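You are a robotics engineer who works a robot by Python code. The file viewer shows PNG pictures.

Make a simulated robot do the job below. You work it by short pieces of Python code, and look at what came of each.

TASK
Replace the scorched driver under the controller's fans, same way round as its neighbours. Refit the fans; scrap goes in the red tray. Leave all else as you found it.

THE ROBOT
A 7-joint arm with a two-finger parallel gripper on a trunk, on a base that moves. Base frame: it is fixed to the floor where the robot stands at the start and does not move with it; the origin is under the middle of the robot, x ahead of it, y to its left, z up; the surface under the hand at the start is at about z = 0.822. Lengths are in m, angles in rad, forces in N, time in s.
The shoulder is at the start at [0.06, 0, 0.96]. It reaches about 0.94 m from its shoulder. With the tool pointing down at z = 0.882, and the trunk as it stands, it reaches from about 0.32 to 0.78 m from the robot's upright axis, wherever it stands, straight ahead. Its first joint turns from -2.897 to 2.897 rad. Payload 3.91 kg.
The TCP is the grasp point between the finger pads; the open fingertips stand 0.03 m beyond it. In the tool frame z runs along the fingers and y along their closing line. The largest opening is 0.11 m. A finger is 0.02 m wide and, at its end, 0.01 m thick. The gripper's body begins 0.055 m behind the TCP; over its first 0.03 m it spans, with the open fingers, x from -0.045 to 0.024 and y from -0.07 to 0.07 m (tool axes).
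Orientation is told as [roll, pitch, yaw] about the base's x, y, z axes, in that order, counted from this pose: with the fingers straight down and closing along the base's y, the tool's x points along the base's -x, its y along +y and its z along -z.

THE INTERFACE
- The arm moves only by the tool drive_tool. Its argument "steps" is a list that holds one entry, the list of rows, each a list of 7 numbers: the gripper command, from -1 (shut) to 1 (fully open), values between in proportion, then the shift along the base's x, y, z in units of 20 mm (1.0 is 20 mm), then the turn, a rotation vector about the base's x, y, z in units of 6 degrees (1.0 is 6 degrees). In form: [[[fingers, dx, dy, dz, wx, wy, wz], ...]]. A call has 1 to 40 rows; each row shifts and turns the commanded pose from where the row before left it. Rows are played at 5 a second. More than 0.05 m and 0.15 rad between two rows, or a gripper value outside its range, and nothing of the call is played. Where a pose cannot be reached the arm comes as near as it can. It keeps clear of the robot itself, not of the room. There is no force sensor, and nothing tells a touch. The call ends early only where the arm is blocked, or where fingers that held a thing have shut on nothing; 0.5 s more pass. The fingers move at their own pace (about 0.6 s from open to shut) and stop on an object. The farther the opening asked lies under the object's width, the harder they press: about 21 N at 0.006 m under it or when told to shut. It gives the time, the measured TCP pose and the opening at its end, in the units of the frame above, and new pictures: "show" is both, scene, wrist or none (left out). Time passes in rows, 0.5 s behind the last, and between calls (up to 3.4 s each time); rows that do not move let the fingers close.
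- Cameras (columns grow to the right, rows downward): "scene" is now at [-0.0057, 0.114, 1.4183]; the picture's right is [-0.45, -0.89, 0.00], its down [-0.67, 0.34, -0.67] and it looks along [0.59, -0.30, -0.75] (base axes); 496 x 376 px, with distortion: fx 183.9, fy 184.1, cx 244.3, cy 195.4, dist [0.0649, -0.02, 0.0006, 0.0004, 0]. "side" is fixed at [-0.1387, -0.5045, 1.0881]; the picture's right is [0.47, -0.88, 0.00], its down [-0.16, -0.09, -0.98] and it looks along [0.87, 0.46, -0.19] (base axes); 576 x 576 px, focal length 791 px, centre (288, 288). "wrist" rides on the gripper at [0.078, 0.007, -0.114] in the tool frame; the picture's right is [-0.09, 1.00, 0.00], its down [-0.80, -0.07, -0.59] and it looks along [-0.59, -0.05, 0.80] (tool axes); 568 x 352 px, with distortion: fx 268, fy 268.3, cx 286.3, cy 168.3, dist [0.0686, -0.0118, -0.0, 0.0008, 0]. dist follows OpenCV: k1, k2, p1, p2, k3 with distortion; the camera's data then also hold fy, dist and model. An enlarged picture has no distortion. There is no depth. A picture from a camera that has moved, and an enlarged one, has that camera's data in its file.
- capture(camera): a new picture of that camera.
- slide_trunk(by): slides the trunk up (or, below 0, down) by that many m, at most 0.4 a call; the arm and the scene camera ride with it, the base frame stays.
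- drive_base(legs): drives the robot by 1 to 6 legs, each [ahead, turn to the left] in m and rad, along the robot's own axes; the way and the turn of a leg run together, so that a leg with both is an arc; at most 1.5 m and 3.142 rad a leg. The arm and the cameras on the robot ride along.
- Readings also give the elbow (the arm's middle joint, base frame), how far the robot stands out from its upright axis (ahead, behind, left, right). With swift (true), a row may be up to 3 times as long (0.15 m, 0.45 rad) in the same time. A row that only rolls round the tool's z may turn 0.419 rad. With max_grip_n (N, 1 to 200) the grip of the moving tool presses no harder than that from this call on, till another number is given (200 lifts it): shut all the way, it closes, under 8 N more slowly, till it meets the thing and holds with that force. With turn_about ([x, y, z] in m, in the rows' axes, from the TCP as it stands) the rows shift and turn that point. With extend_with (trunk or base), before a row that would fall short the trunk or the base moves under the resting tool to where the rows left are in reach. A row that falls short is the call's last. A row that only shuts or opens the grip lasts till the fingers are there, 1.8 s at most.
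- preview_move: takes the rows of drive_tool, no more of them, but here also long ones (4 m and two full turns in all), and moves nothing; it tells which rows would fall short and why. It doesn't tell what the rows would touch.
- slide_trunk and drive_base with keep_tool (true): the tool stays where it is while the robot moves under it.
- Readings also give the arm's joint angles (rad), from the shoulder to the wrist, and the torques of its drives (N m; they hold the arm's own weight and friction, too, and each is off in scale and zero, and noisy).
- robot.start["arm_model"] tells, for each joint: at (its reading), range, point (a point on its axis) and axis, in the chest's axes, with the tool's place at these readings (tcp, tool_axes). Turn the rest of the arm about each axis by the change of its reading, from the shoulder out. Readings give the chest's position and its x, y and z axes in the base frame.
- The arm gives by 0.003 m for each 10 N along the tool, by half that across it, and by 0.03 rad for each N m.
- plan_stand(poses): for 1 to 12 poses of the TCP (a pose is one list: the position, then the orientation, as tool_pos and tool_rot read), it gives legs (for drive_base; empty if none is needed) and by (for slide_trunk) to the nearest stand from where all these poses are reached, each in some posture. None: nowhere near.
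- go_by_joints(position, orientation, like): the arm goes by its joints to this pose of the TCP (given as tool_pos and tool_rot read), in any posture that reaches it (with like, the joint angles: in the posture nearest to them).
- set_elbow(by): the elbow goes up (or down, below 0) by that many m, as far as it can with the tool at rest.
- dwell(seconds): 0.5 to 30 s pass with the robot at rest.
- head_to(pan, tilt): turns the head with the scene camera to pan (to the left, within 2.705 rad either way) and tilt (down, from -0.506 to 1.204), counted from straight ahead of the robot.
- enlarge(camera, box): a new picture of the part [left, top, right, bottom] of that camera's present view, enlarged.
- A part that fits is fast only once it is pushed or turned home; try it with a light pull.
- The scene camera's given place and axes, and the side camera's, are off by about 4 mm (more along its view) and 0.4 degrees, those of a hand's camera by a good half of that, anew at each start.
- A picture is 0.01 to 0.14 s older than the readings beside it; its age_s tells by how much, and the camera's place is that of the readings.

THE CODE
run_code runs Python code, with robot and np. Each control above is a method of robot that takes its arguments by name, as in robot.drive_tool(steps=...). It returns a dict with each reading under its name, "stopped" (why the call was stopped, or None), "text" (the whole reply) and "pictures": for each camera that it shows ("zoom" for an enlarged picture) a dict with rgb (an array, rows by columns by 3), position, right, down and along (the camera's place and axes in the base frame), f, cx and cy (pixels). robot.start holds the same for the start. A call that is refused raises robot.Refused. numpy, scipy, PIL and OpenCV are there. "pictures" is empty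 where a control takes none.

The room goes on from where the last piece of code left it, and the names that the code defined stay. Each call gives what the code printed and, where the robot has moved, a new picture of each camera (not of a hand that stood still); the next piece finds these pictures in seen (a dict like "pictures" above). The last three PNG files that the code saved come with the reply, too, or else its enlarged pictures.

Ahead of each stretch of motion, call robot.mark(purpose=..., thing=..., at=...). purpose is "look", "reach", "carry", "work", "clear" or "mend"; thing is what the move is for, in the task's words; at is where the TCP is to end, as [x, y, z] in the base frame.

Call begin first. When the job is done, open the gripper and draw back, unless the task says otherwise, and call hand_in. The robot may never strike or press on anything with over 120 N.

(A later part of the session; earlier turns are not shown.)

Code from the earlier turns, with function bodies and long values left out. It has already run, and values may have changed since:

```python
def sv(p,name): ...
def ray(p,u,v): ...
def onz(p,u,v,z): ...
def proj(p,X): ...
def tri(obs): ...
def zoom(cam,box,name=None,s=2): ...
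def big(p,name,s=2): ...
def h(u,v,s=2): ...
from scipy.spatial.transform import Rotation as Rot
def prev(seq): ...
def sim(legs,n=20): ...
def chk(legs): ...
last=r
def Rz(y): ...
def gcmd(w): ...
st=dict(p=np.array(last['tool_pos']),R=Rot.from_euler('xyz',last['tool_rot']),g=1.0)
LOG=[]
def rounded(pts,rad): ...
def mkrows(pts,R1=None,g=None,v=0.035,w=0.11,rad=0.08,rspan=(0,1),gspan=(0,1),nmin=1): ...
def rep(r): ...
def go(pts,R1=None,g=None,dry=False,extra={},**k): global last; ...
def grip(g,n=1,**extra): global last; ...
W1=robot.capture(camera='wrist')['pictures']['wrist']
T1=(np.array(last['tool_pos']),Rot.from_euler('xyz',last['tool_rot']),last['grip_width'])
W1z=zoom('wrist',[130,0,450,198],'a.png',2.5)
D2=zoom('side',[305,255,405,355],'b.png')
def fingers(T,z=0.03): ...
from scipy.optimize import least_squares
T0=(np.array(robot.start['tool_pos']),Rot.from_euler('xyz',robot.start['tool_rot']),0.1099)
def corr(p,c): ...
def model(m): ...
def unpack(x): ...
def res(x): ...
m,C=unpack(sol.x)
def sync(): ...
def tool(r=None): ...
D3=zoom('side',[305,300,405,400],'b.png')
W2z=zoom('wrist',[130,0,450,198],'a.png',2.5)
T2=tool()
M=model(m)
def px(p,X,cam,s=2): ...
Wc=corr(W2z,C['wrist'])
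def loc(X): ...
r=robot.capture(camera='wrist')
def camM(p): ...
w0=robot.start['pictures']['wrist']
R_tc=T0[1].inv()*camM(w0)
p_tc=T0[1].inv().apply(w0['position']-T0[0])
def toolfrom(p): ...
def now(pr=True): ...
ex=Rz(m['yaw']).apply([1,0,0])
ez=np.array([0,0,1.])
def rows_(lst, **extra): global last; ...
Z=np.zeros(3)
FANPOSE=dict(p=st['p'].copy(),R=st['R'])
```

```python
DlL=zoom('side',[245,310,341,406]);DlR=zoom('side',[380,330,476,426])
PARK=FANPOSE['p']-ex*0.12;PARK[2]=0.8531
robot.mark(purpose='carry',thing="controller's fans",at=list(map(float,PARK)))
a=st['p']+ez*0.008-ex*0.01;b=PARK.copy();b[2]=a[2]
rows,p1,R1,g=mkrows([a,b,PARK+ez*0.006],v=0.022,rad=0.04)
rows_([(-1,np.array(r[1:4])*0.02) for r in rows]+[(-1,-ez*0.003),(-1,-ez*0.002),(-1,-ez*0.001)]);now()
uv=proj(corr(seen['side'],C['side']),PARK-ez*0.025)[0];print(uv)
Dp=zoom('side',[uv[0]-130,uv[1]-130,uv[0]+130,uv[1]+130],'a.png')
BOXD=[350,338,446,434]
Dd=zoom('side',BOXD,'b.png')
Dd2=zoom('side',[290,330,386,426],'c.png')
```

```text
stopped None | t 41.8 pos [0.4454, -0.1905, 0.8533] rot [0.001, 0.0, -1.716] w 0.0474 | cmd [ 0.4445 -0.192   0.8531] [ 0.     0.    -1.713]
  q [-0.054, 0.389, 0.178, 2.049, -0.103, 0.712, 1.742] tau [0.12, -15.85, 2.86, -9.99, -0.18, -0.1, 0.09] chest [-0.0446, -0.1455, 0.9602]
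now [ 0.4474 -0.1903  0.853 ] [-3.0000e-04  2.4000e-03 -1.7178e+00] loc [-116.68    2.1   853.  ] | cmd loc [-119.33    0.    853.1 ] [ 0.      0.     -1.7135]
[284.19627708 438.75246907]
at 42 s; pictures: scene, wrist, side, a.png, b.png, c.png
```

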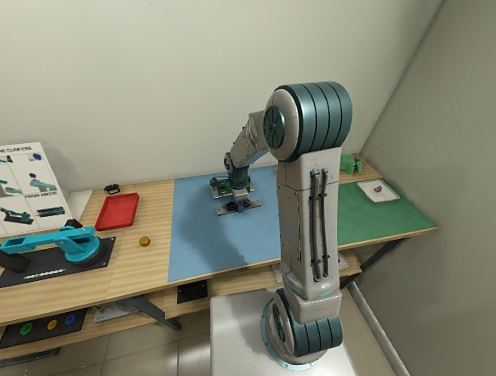

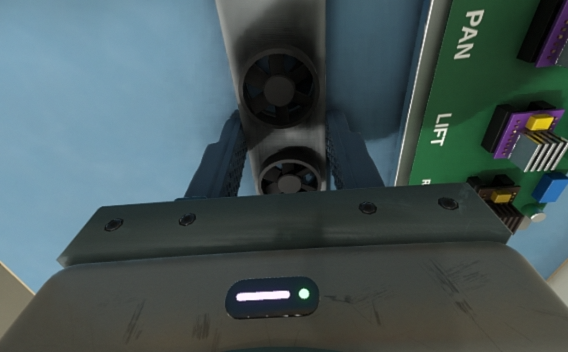

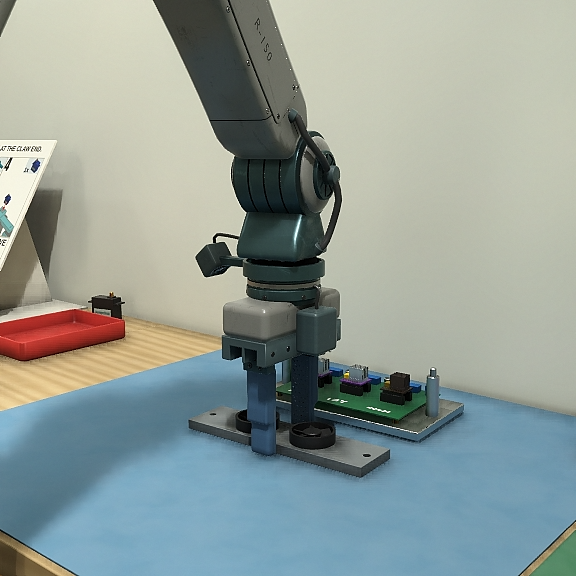

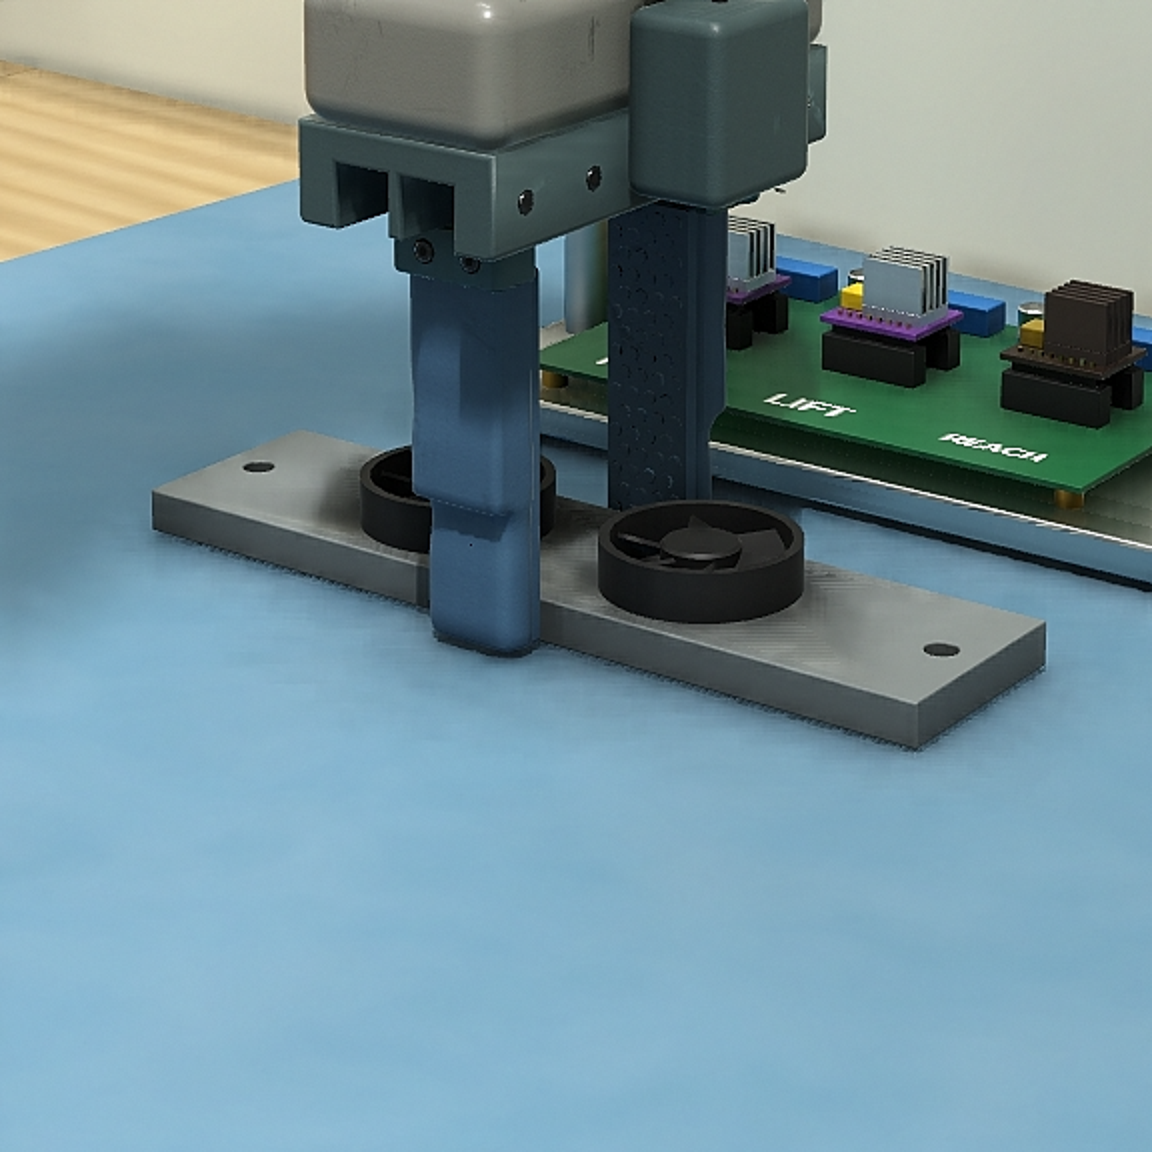

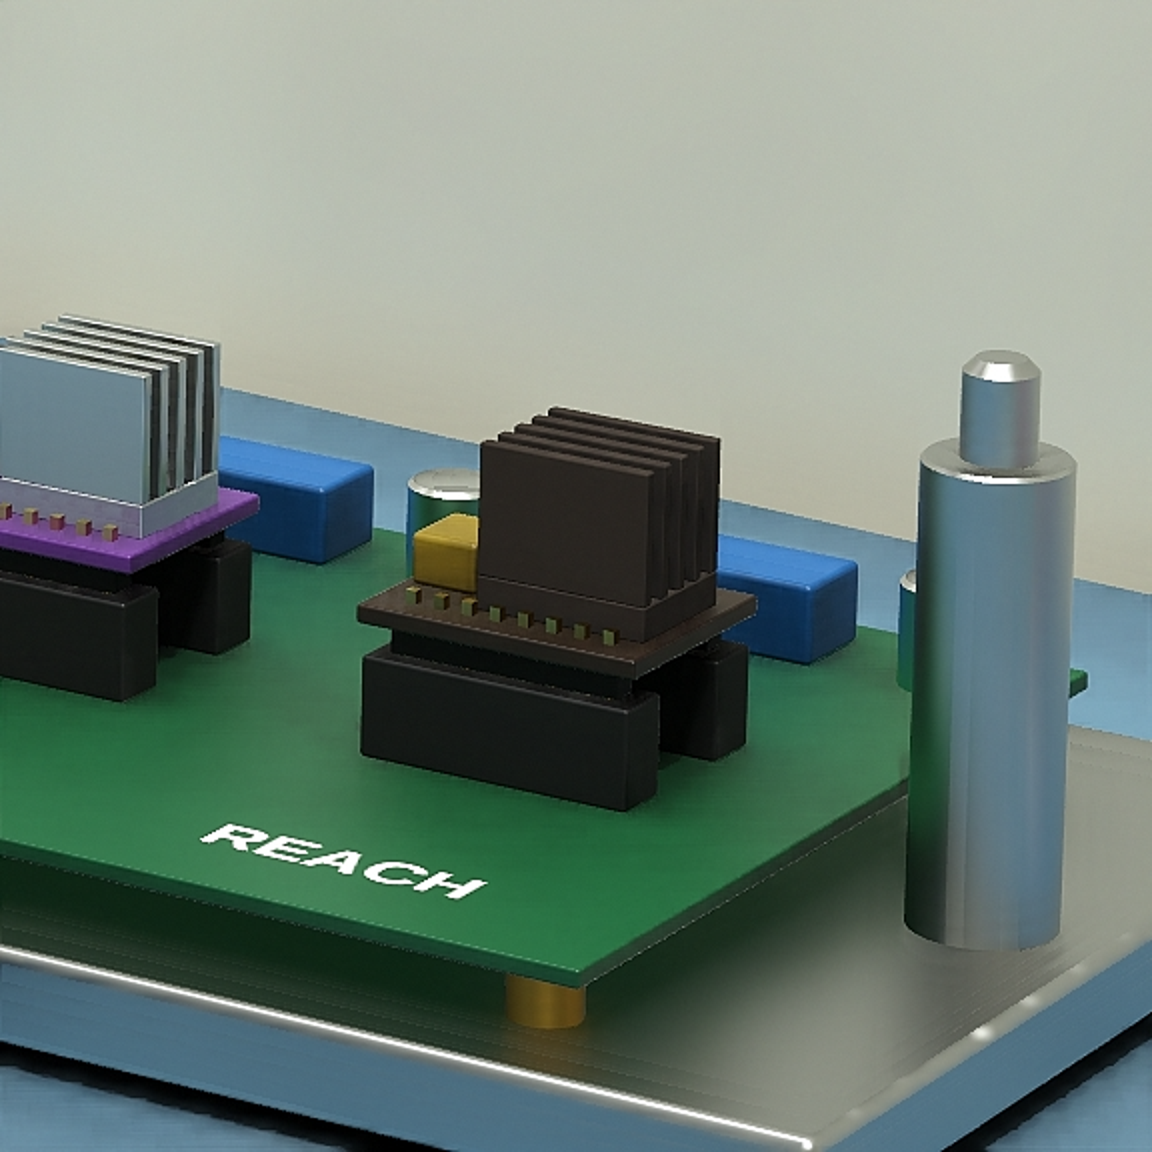

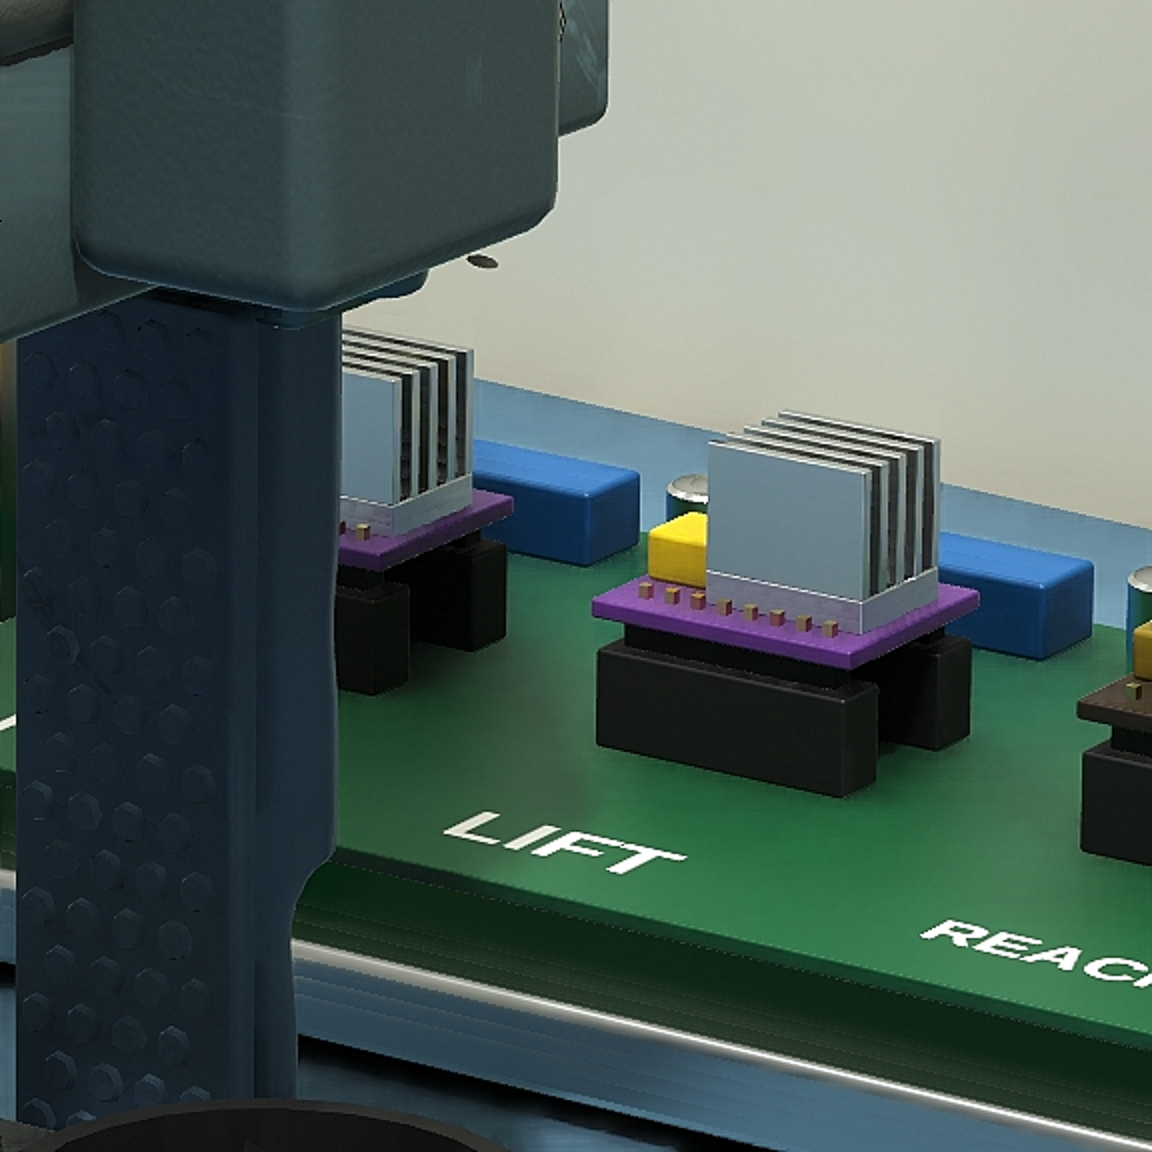

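```python
np.set_printoptions(suppress=True)
def glob(l): return Rz(m['yaw']).apply(np.array(l,float)/1000)+[m['cx'],m['cy'],0]
Dc=corr(Dd,C['side'])
dn=['x0','y0','hw','hy0','hy1','hz','pw','pl','pz','sw','sl','sz']
def dmodel(v):
    d=dict(zip(dn,v));x,y=d['x0'],d['y0']
    return [((x-d['hw'],y+d['hy1'],d['hz']),(481,441)),((x-d['hw'],y+d['hy0'],d['hz']),(648,474)),((x+d['hw'],y+d['hy0'],d['hz']),(720,438)),((x+d['hw'],y+d['hy1'],d['hz']),(554,407)),((x-d['hw'],y+d['hy0'],d['pz']),(643,640)),
    ((x-d['pw'],y+d['pl'],d['pz']),(358,606)),((x-d['pw'],y-d['pl'],d['pz']),(634,664)),((x+d['pw'],y-d['pl'],d['pz']),(758,595)),
    ((x-d['sw'],y+d['sl'],d['sz']),(362,657)),((x-d['sw'],y-d['sl'],d['sz']),(629,713)),((x+d['sw'],y-d['sl'],d['sz']),(749,645)),
    ((x-d['sw'],y+d['sl'],838.9),(360,754)),((x-d['sw'],y-d['sl'],838.9),(626,811)),((x+d['sw'],y-d['sl'],838.9),(746,745))]
s=least_squares(lambda v:np.concatenate([proj(Dc,glob(X))[0]-h(*uv) for X,uv in dmodel(v)]),[0,-45,6,-10,5,866,10,12,851,10,12,847])
DM=dict(zip(dn,s.x));print({k:round(v,2) for k,v in DM.items()},np.abs(s.fun).max())
print(px(Dd,M['pcbFR'],'side'),px(Dd,M['hR'],'side'))
Dpc=corr(Dp,C['side'])
for z in (0.8312,0.8322):
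    print([loc(onz(Dpc,*h(*uv),z)) for uv in [(258.5,466.5),(941,649.5)]])
```

```text
{'x0': np.float64(0.94), 'y0': np.float64(-45.26), 'hw': np.float64(5.96), 'hy0': np.float64(-10.83), 'hy1': np.float64(3.95), 'hz': np.float64(865.25), 'pw': np.float64(10.51), 'pl': np.float64(12.35), 'pz': np.float64(851.37), 'sw': np.float64(10.2), 'sl': np.float64(11.9), 'sz': np.float64(847.07)} 1.8088713381315529
[587. 974.] [1001.  344.]
[array([-114.77,   87.24,  831.2 ]), array([-115.65,  -81.01,  831.2 ])]
[array([-116.86,   85.38,  832.2 ]), array([-117.73,  -82.21,  832.2 ])]
at 42 s; pictures: none, as the robot has not moved
```

```python
PARKPOSE=dict(p=st['p'].copy(),R=st['R'])
Wp=zoom('wrist',[130,0,450,198])
robot.mark(purpose='clear',thing="controller's fans",at=list(map(float,st['p'])))
grip(gcmd(0.06))
Wp2=zoom('wrist',[130,0,450,198])
tgt=glob([0.6,-46.5,883.6])
robot.mark(purpose='reach',thing="scorched driver",at=list(map(float,tgt)))
a=st['p'].copy();a[2]=0.925
go([a,glob([0.6,-46.5,925]),glob([0.6,-46.5,900])],g=gcmd(0.026),v=0.025,rad=0.035,gspan=(0.3,0.8));now()
WB=[226,85,346,160]
W3=zoom('wrist',[190,20,390,170],'a.png',2.5);D4=zoom('side',BOXD,'b.png')
```

```text
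stopped None | t 42.4 pos [0.4454, -0.1904, 0.8533] rot [0.001, 0.0, -1.716] w 0.0602 | cmd [ 0.4445 -0.192   0.8531] [ 0.     0.    -1.713]
  q [-0.054, 0.389, 0.178, 2.049, -0.103, 0.712, 1.742] tau [0.38, -16.1, 3.04, -9.47, -0.13, -0.06, 0.06] chest [-0.0447, -0.1455, 0.9602]
stopped None | t 45.0 pos [0.5572, -0.2547, 0.9004] rot [-0.001, 0.004, -1.713] w 0.0264 | cmd [ 0.5566 -0.2551  0.9   ] [ 0.     0.    -1.713]
  q [0.021, 0.572, 0.178, 1.566, -0.112, 1.012, 1.632] tau [0.62, -21.01, 3.07, -11.05, -0.17, -0.16, 0.05] chest [-0.0447, -0.1455, 0.9594]
now [ 0.5594 -0.2542  0.9015] [ 0.0018  0.0028 -1.7162] loc [  3.21 -45.15 901.46] | cmd loc [  0.6 -46.5 900. ] [ 0.      0.     -1.7135]
at 45 s; pictures: scene, wrist, side, a.png, b.png
```

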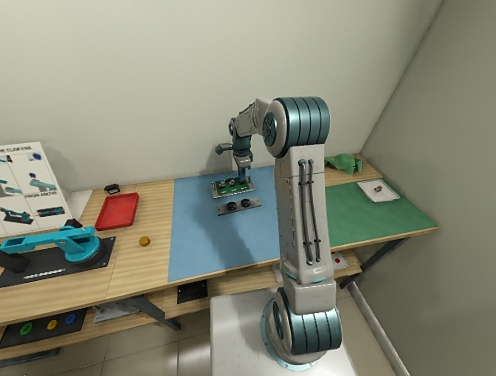

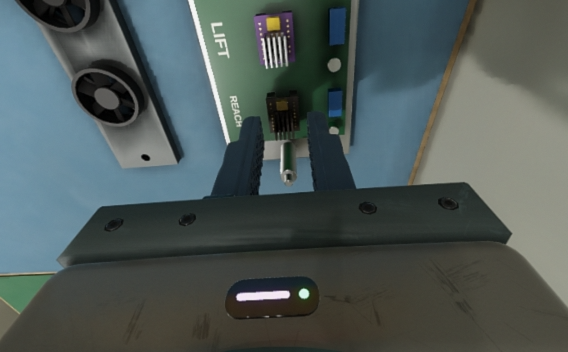

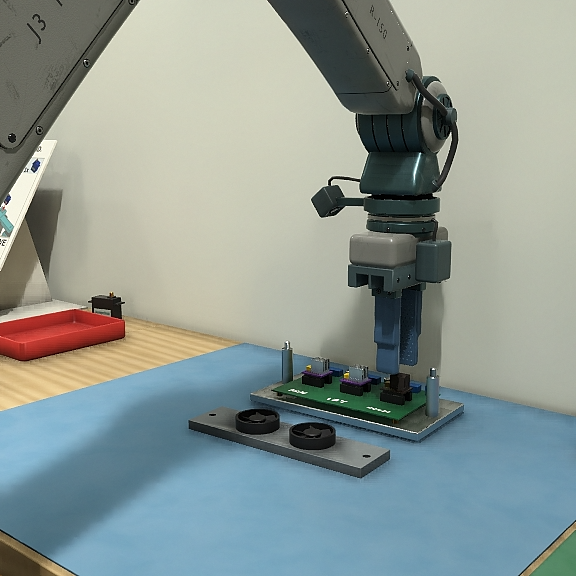

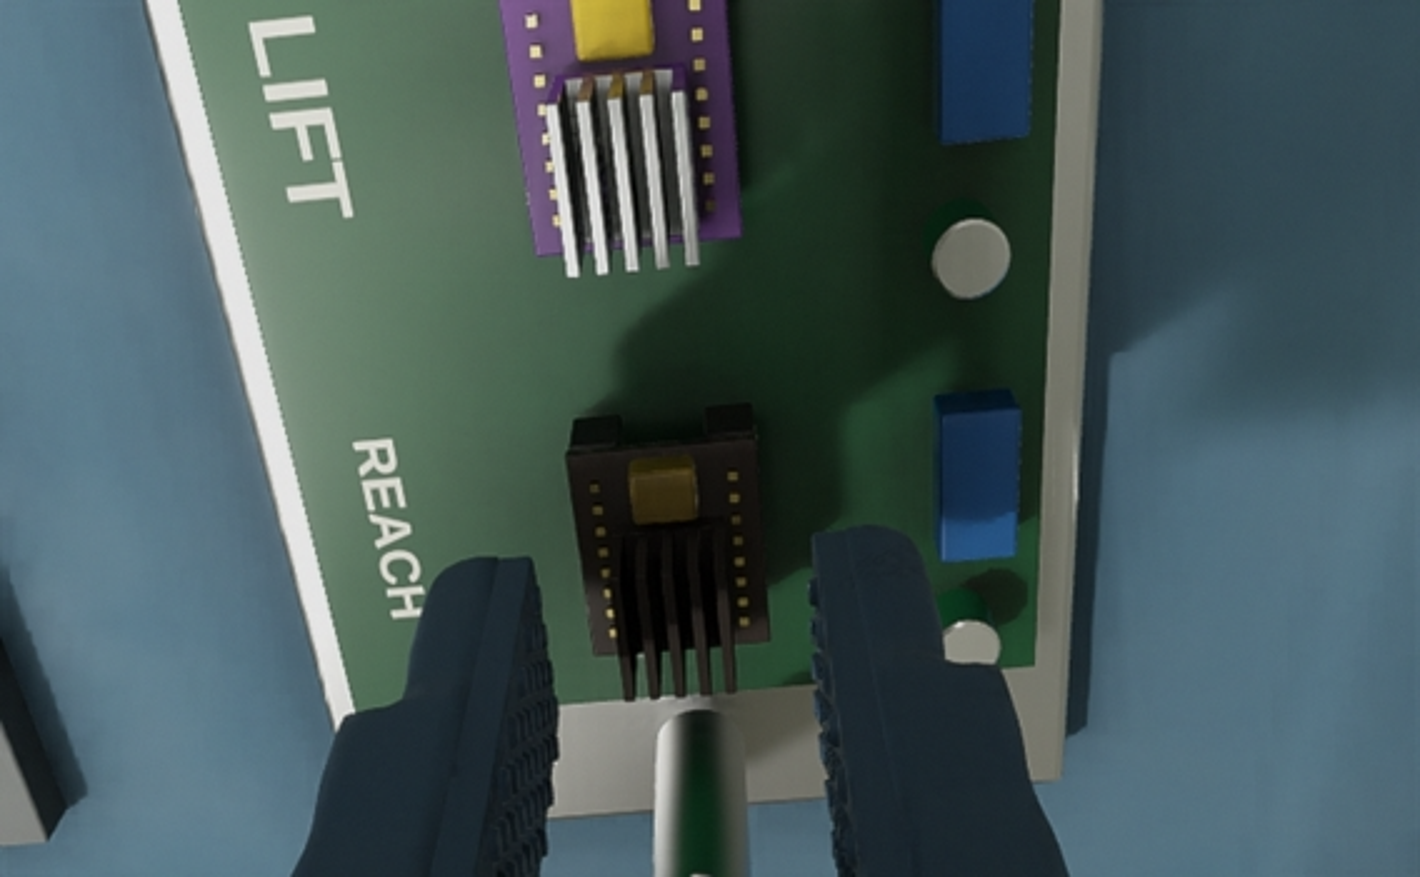

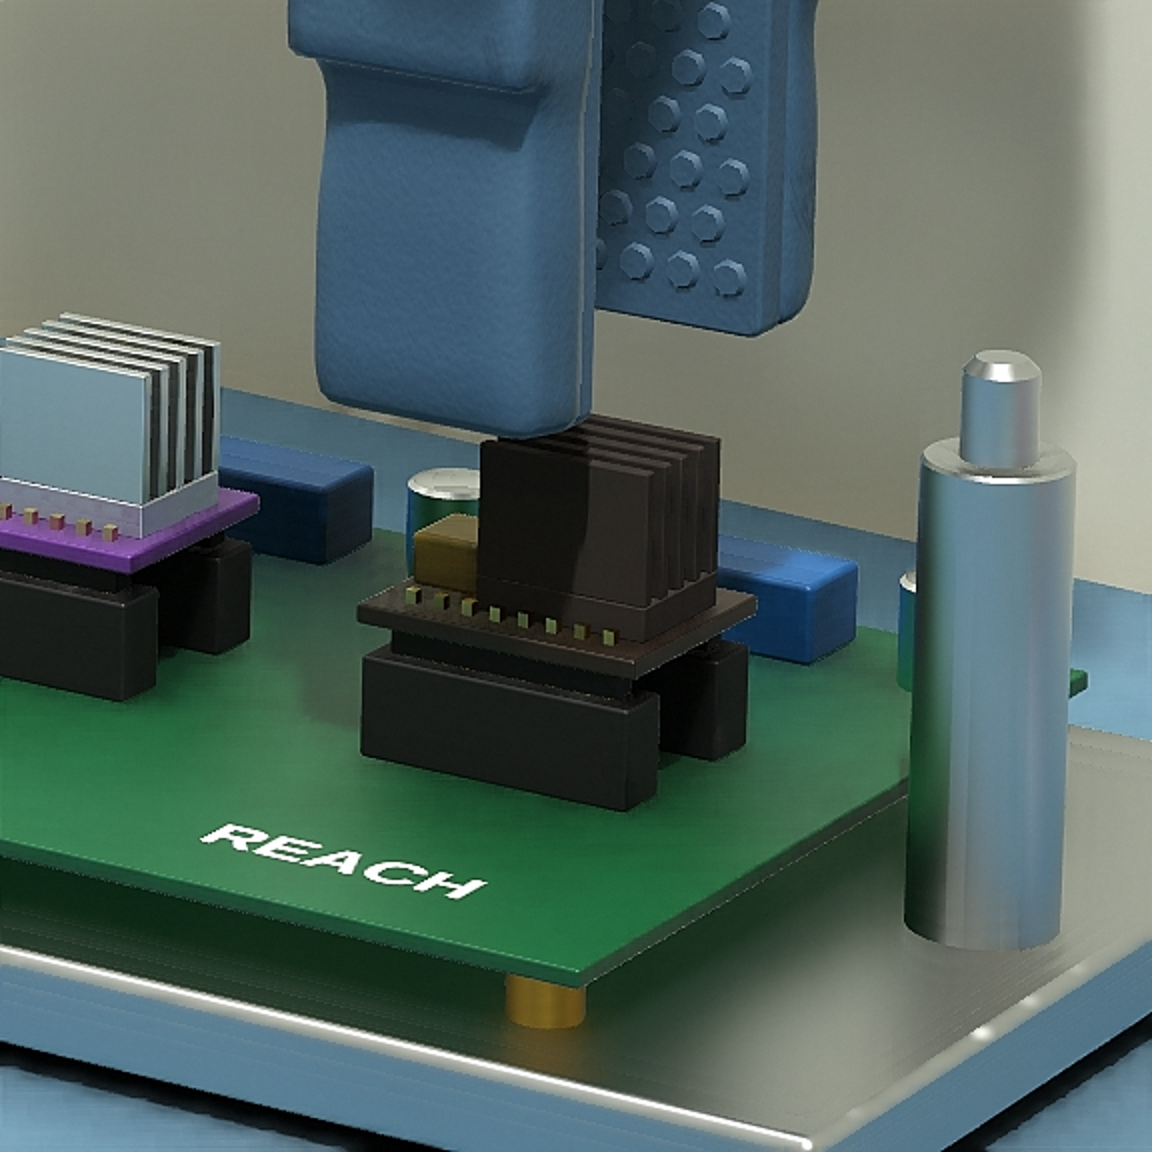

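```python
W1c=corr(W1z,C['wrist'])
Rhc=T1[1].inv()*camM(W1c);phc=T1[1].inv().apply(W1c['position']-T1[0]);print(phc,Rhc.as_matrix().T.round(3))
def wat(p,P=None,R=None):
    P=st['p'] if P is None else P;R=st['R'] if R is None else R
    Mx=(R*Rhc).as_matrix();q=dict(p);q.update(position=np.array(P)+R.apply(phc),right=Mx[:,0],down=Mx[:,1],along=Mx[:,2]);return q
def px2(p,X,s=2): return ((proj(p,X)[0]+.5)*s-.5).round(0)
Wc=wat(W3)
for k,X in fingers((st['p'],st['R'],0.0264)).items(): print(k,px2(Wc,X,2.5),px(D4,X,'side'))
for n,uv,z in [('f+',(812,535),.870),('f-',(531,558),.870),('pcb',(567,455),.8514),('pcb',(757,439),.8514),('pcb',(770,641),.8514),('pcb',(593,656),.8514),('hs',(623,700),.8653),('hs',(736,691),.8653),
 ('Lhs',(546,105),.8653),('Lhs',(684,92),.8653),('Lhs',(699,264),.8653),('Lhs',(567,277),.8653),('pin',(594,488),.8526),('pin',(733,476),.8526),('pin',(612,633),.8526),('pin',(744,622),.8526),('edge',(1062,0),.8389),('edge',(1034,666),.8389),('bBR',(1061,779),.832)]:
    print(n,loc(onz(Wc,*h(*uv,2.5),z)))
```

```text
[-0.07713805  0.00764213  0.11473155] [[ 0.086  0.996 -0.   ]
 [ 0.801 -0.069  0.594]
 [ 0.592 -0.051 -0.804]]
(1, 1) [806. 534.] [543. 320.]
(1, -1) [537. 555.] [382. 397.]
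(-1, 1) [814. 710.] [765. 361.]
(-1, -1) [564. 729.] [608. 440.]
f+ [ 14.41 -36.67 870.  ]
f- [-13.25 -36.73 870.  ]
pcb [-10.45 -33.88 851.4 ]
pcb [  9.84 -33.86 851.4 ]
pcb [  9.86 -58.04 851.4 ]
pcb [-10.65 -58.23 851.4 ]
hs [ -6.47 -56.28 865.3 ]
hs [  5.74 -56.21 865.3 ]
Lhs [ -6.54   2.92 865.3 ]
Lhs [  5.36   2.91 865.3 ]
Lhs [  5.46 -11.45 865.3 ]
Lhs [ -6.64 -11.56 865.3 ]
pin [ -7.92 -37.32 852.6 ]
pin [  7.02 -37.25 852.6 ]
pin [ -8.   -54.82 852.6 ]
pin [  7.05 -54.72 852.6 ]
edge [ 42.32   3.02 838.9 ]
edge [ 42.66 -71.18 838.9 ]
bBR [ 48.41 -93.15 832.  ]
at 45 s; pictures: none, as the robot has not moved
```

```python
go([glob([-0.3,-47.3,883.2])],g=gcmd(0.02),v=0.006);now()
W4=zoom('wrist',[190,20,390,170],'a.png',2.5);D5=zoom('side',BOXD,'b.png')
```

```text
stopped None | t 46.1 pos [0.5559, -0.2544, 0.8832] rot [0.0, 0.0, -1.719] w 0.0215 | cmd [ 0.5556 -0.2558  0.8832] [ 0.     0.    -1.713]
  q [0.019, 0.592, 0.171, 1.59, -0.115, 0.969, 1.634] tau [0.13, -20.55, 3.3, -11.51, -0.12, 0.0, 0.1] chest [-0.0447, -0.1456, 0.9593]
now [ 0.5588 -0.2549  0.8831] [ 0.0023  0.0013 -1.7155] loc [  2.72 -46.02 883.07] | cmd loc [ -0.3 -47.3 883.2] [ 0.      0.     -1.7135]
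at 46 s; pictures: scene, wrist, side, a.png, b.png
```

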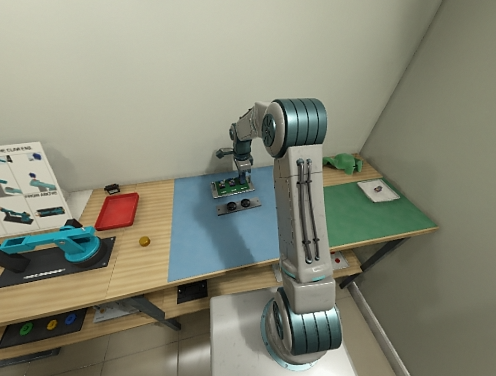

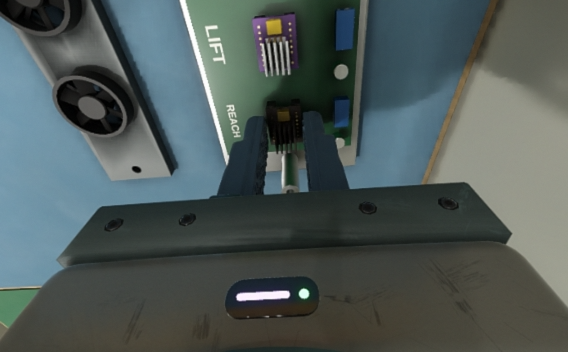

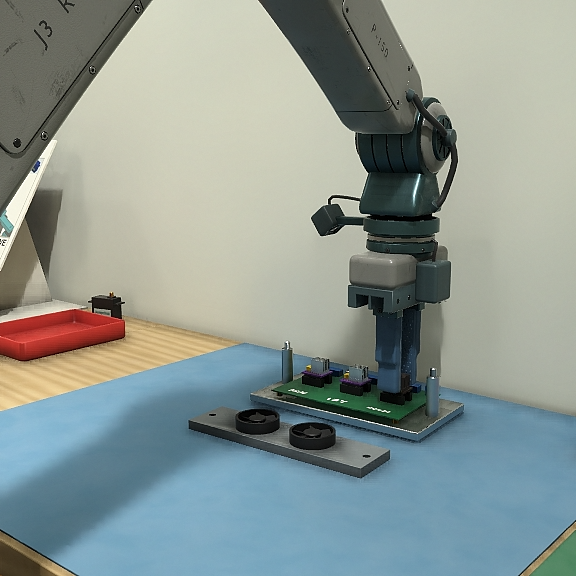

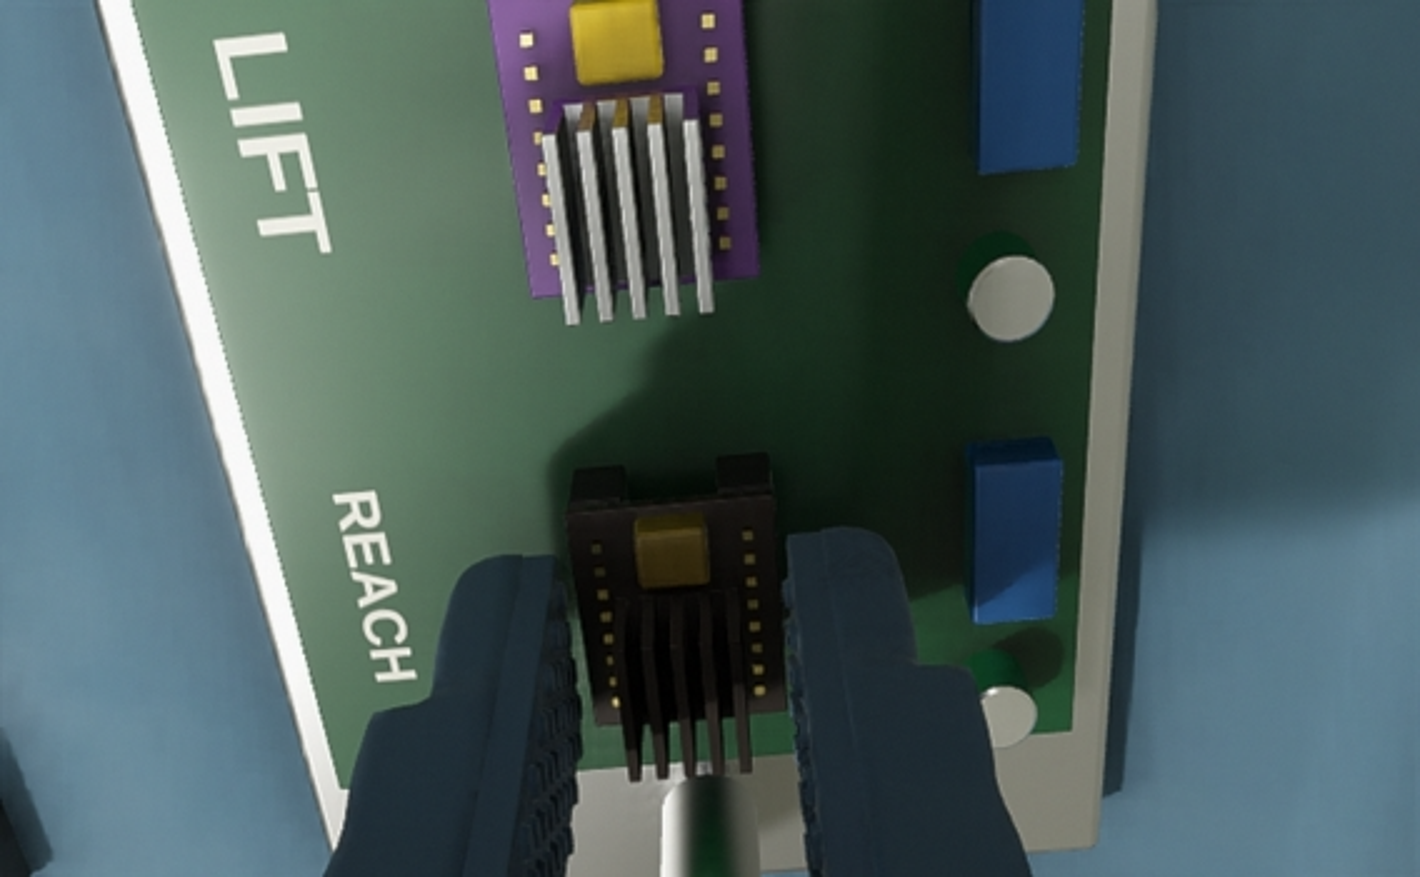

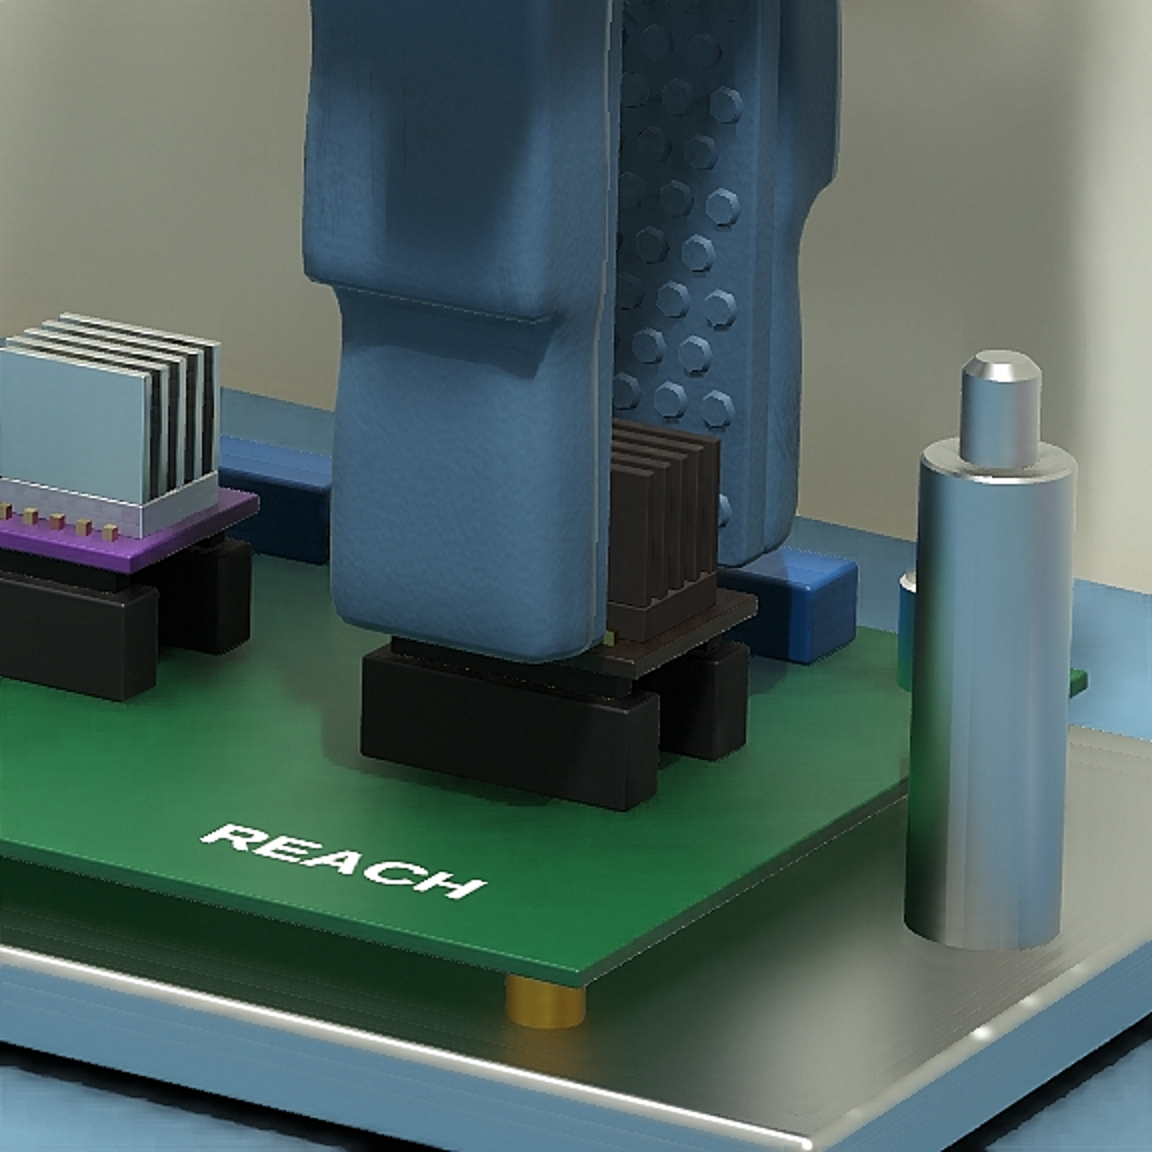

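```python
rows_([(gcmd(0.017),ez*0.0005),(-1,Z),(-1,Z)]);now()
DRVPOSE=dict(p=st['p'].copy(),R=st['R'])
W5=zoom('wrist',[190,20,390,170]);W5b=zoom('wrist',WB);D6=zoom('side',BOXD,'c.png')
robot.mark(purpose='work',thing="scorched driver",at=list(map(float,st['p']+ez*0.015)))
go([st['p']+ez*0.015],v=0.003);now()
W6=zoom('wrist',[190,20,390,170],'a.png',2.5);W6b=zoom('wrist',WB);D7=zoom('side',BOXD,'b.png')
```

```text
stopped None | t 47.3 pos [0.5573, -0.2539, 0.883] rot [0.0, 0.0, -1.719] w 0.0114 | cmd [ 0.5556 -0.2558  0.8837] [ 0.     0.    -1.713]
  q [0.019, 0.592, 0.171, 1.588, -0.115, 0.97, 1.634] tau [0.28, -20.42, 3.28, -11.4, -0.12, -0.16, 0.07] chest [-0.0448, -0.1455, 0.9593]
now [ 0.5585 -0.2545  0.8841] [ 0.0022  0.0017 -1.7163] loc [  2.39 -45.6  884.14] | cmd loc [ -0.3 -47.3 883.7] [ 0.      0.     -1.7135]
stopped None | t 48.9 pos [0.5564, -0.2545, 0.8988] rot [0.0, 0.0, -1.719] w 0.0114 | cmd [ 0.5556 -0.2558  0.8987] [ 0.     0.    -1.713]
  q [0.019, 0.572, 0.173, 1.574, -0.11, 1.004, 1.628] tau [0.19, -20.25, 3.23, -11.68, -0.09, -0.02, 0.04] chest [-0.0446, -0.1456, 0.9594]
now [ 0.5585 -0.2558  0.8993] [ 0.0029  0.0017 -1.7149] loc [  2.58 -46.92 899.33] | cmd loc [ -0.3 -47.3 898.7] [ 0.      0.     -1.7135]
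at 49 s; pictures: scene, wrist, side, c.png, a.png, b.png
```

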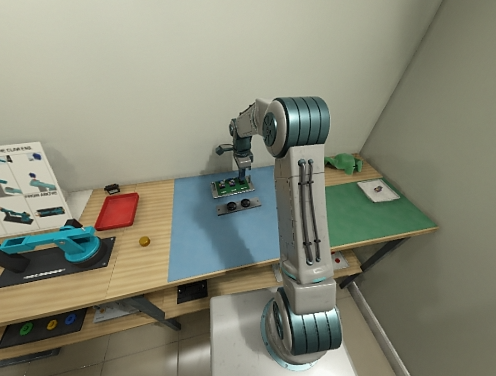

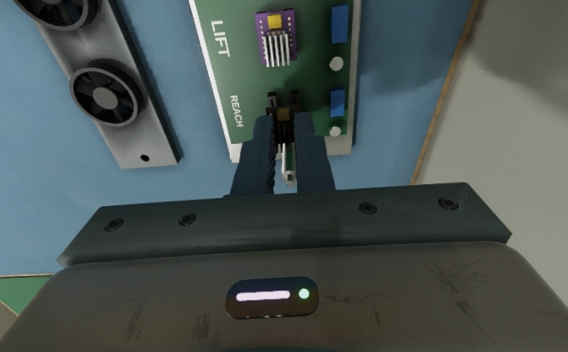

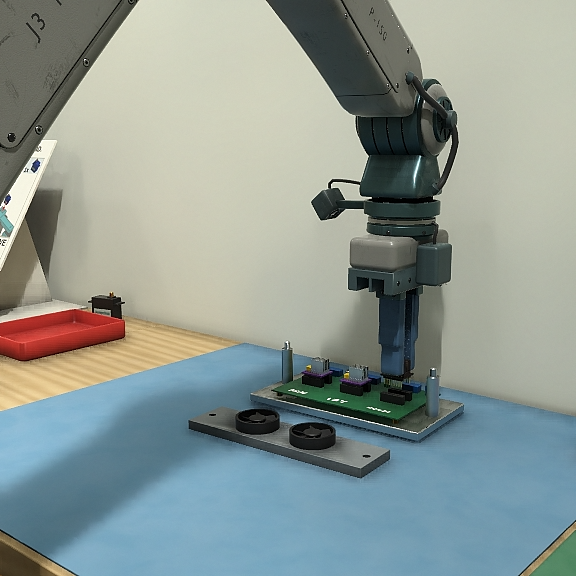

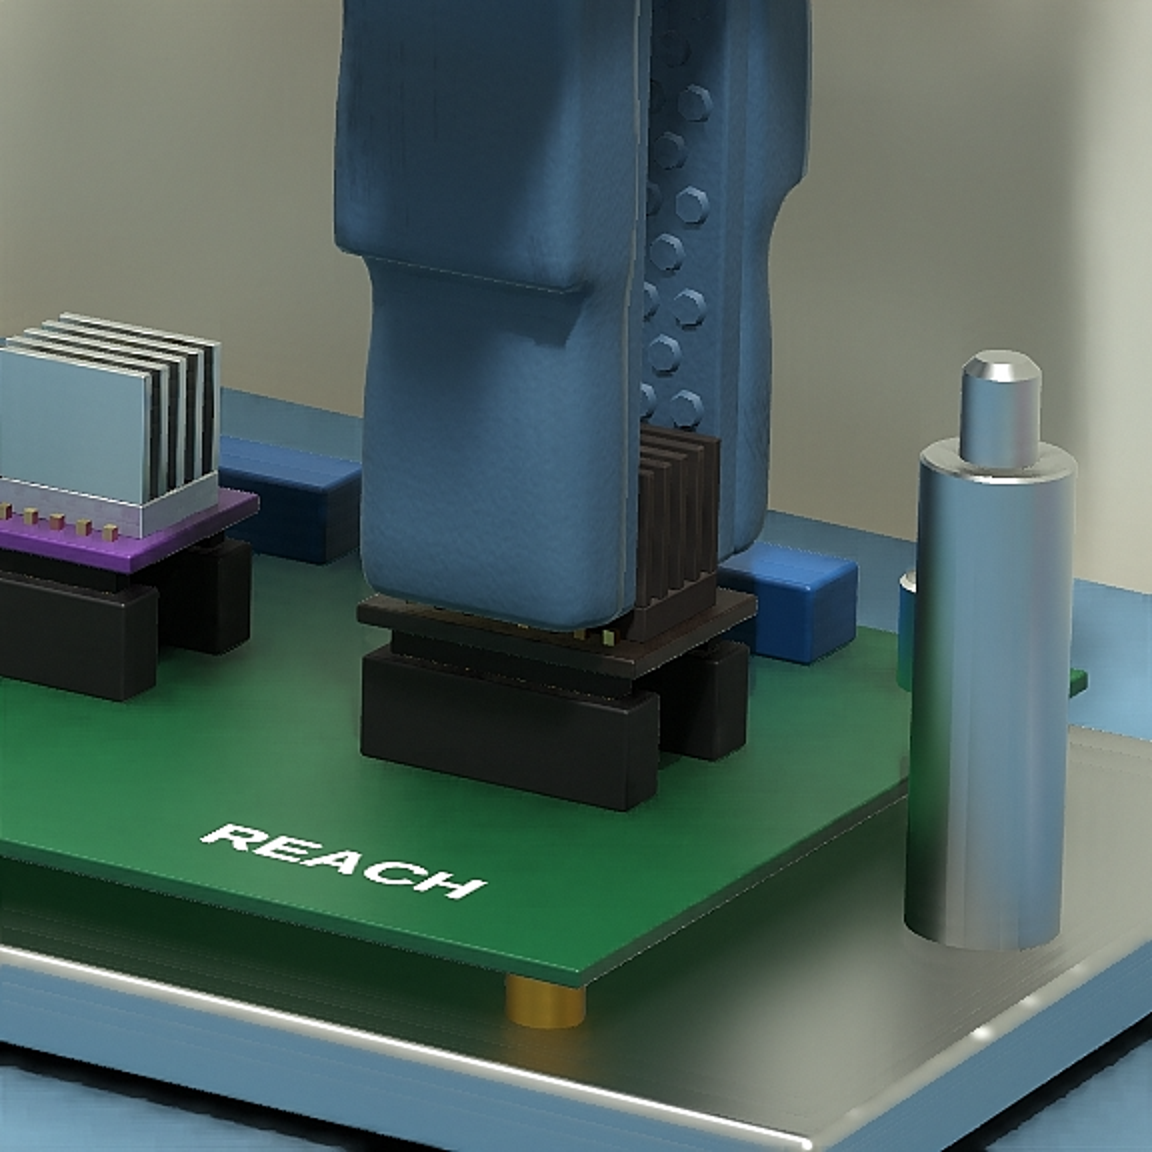

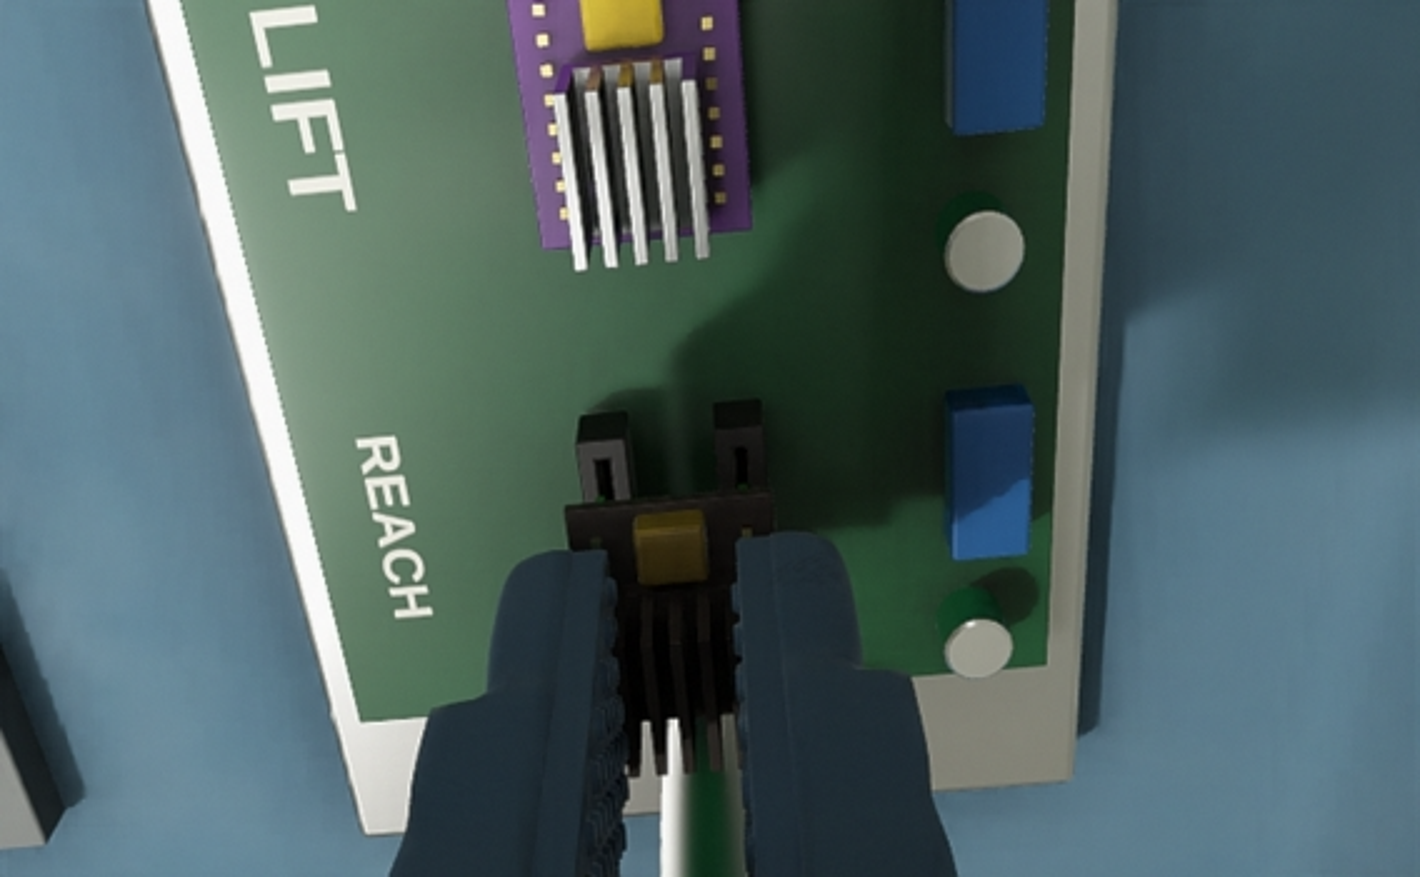

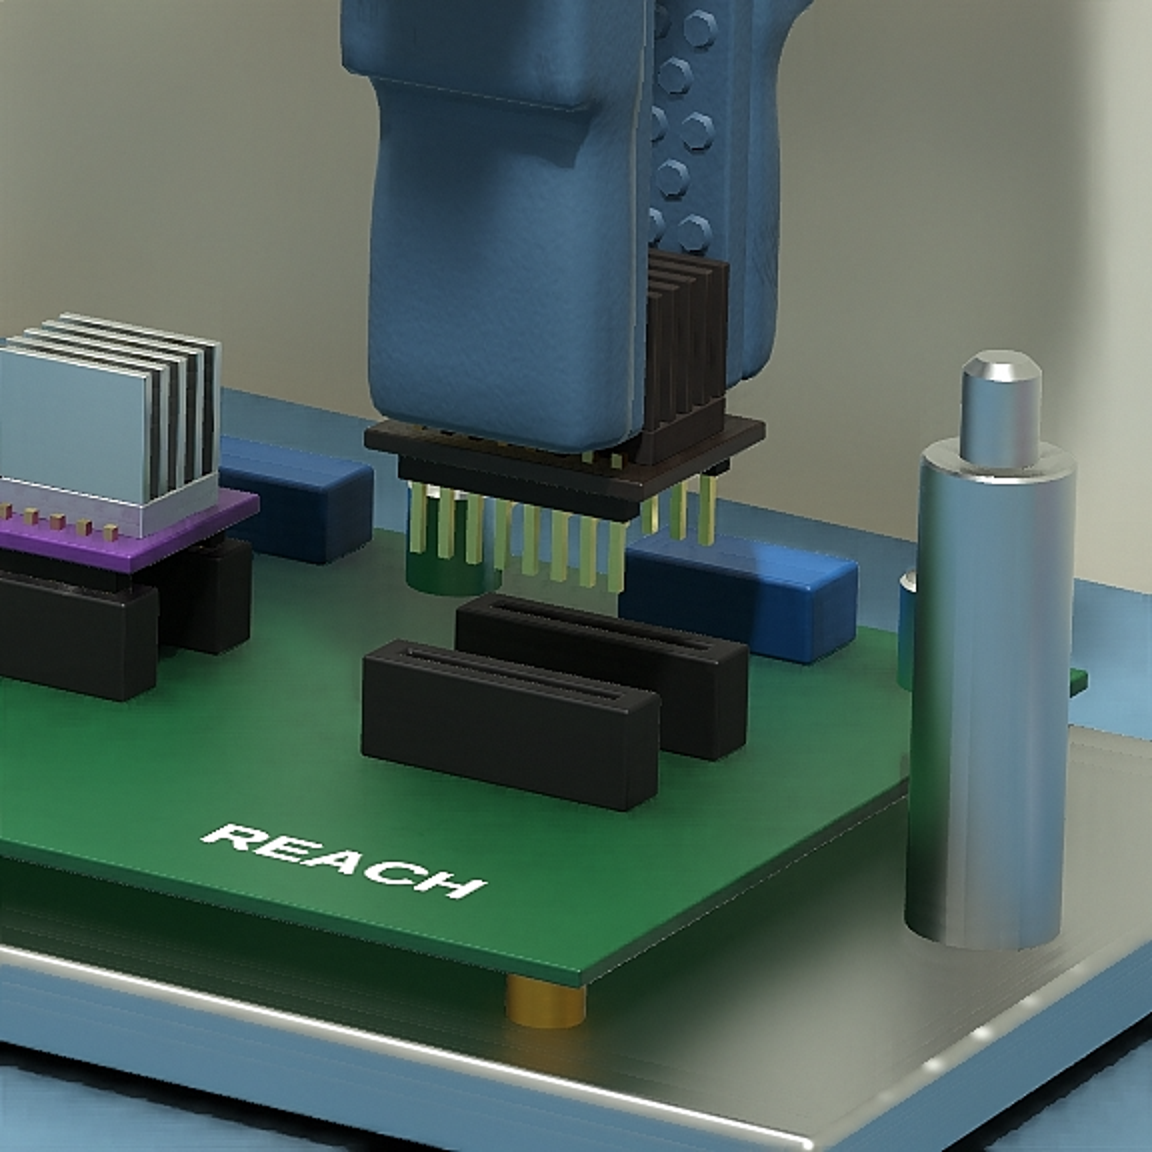

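```python
S7=zoom('scene',[60,170,170,254],'a.png');D8=zoom('side',[0,260,150,410],'b.png')
```

```text
at 49 s; pictures: a.png, b.png
```

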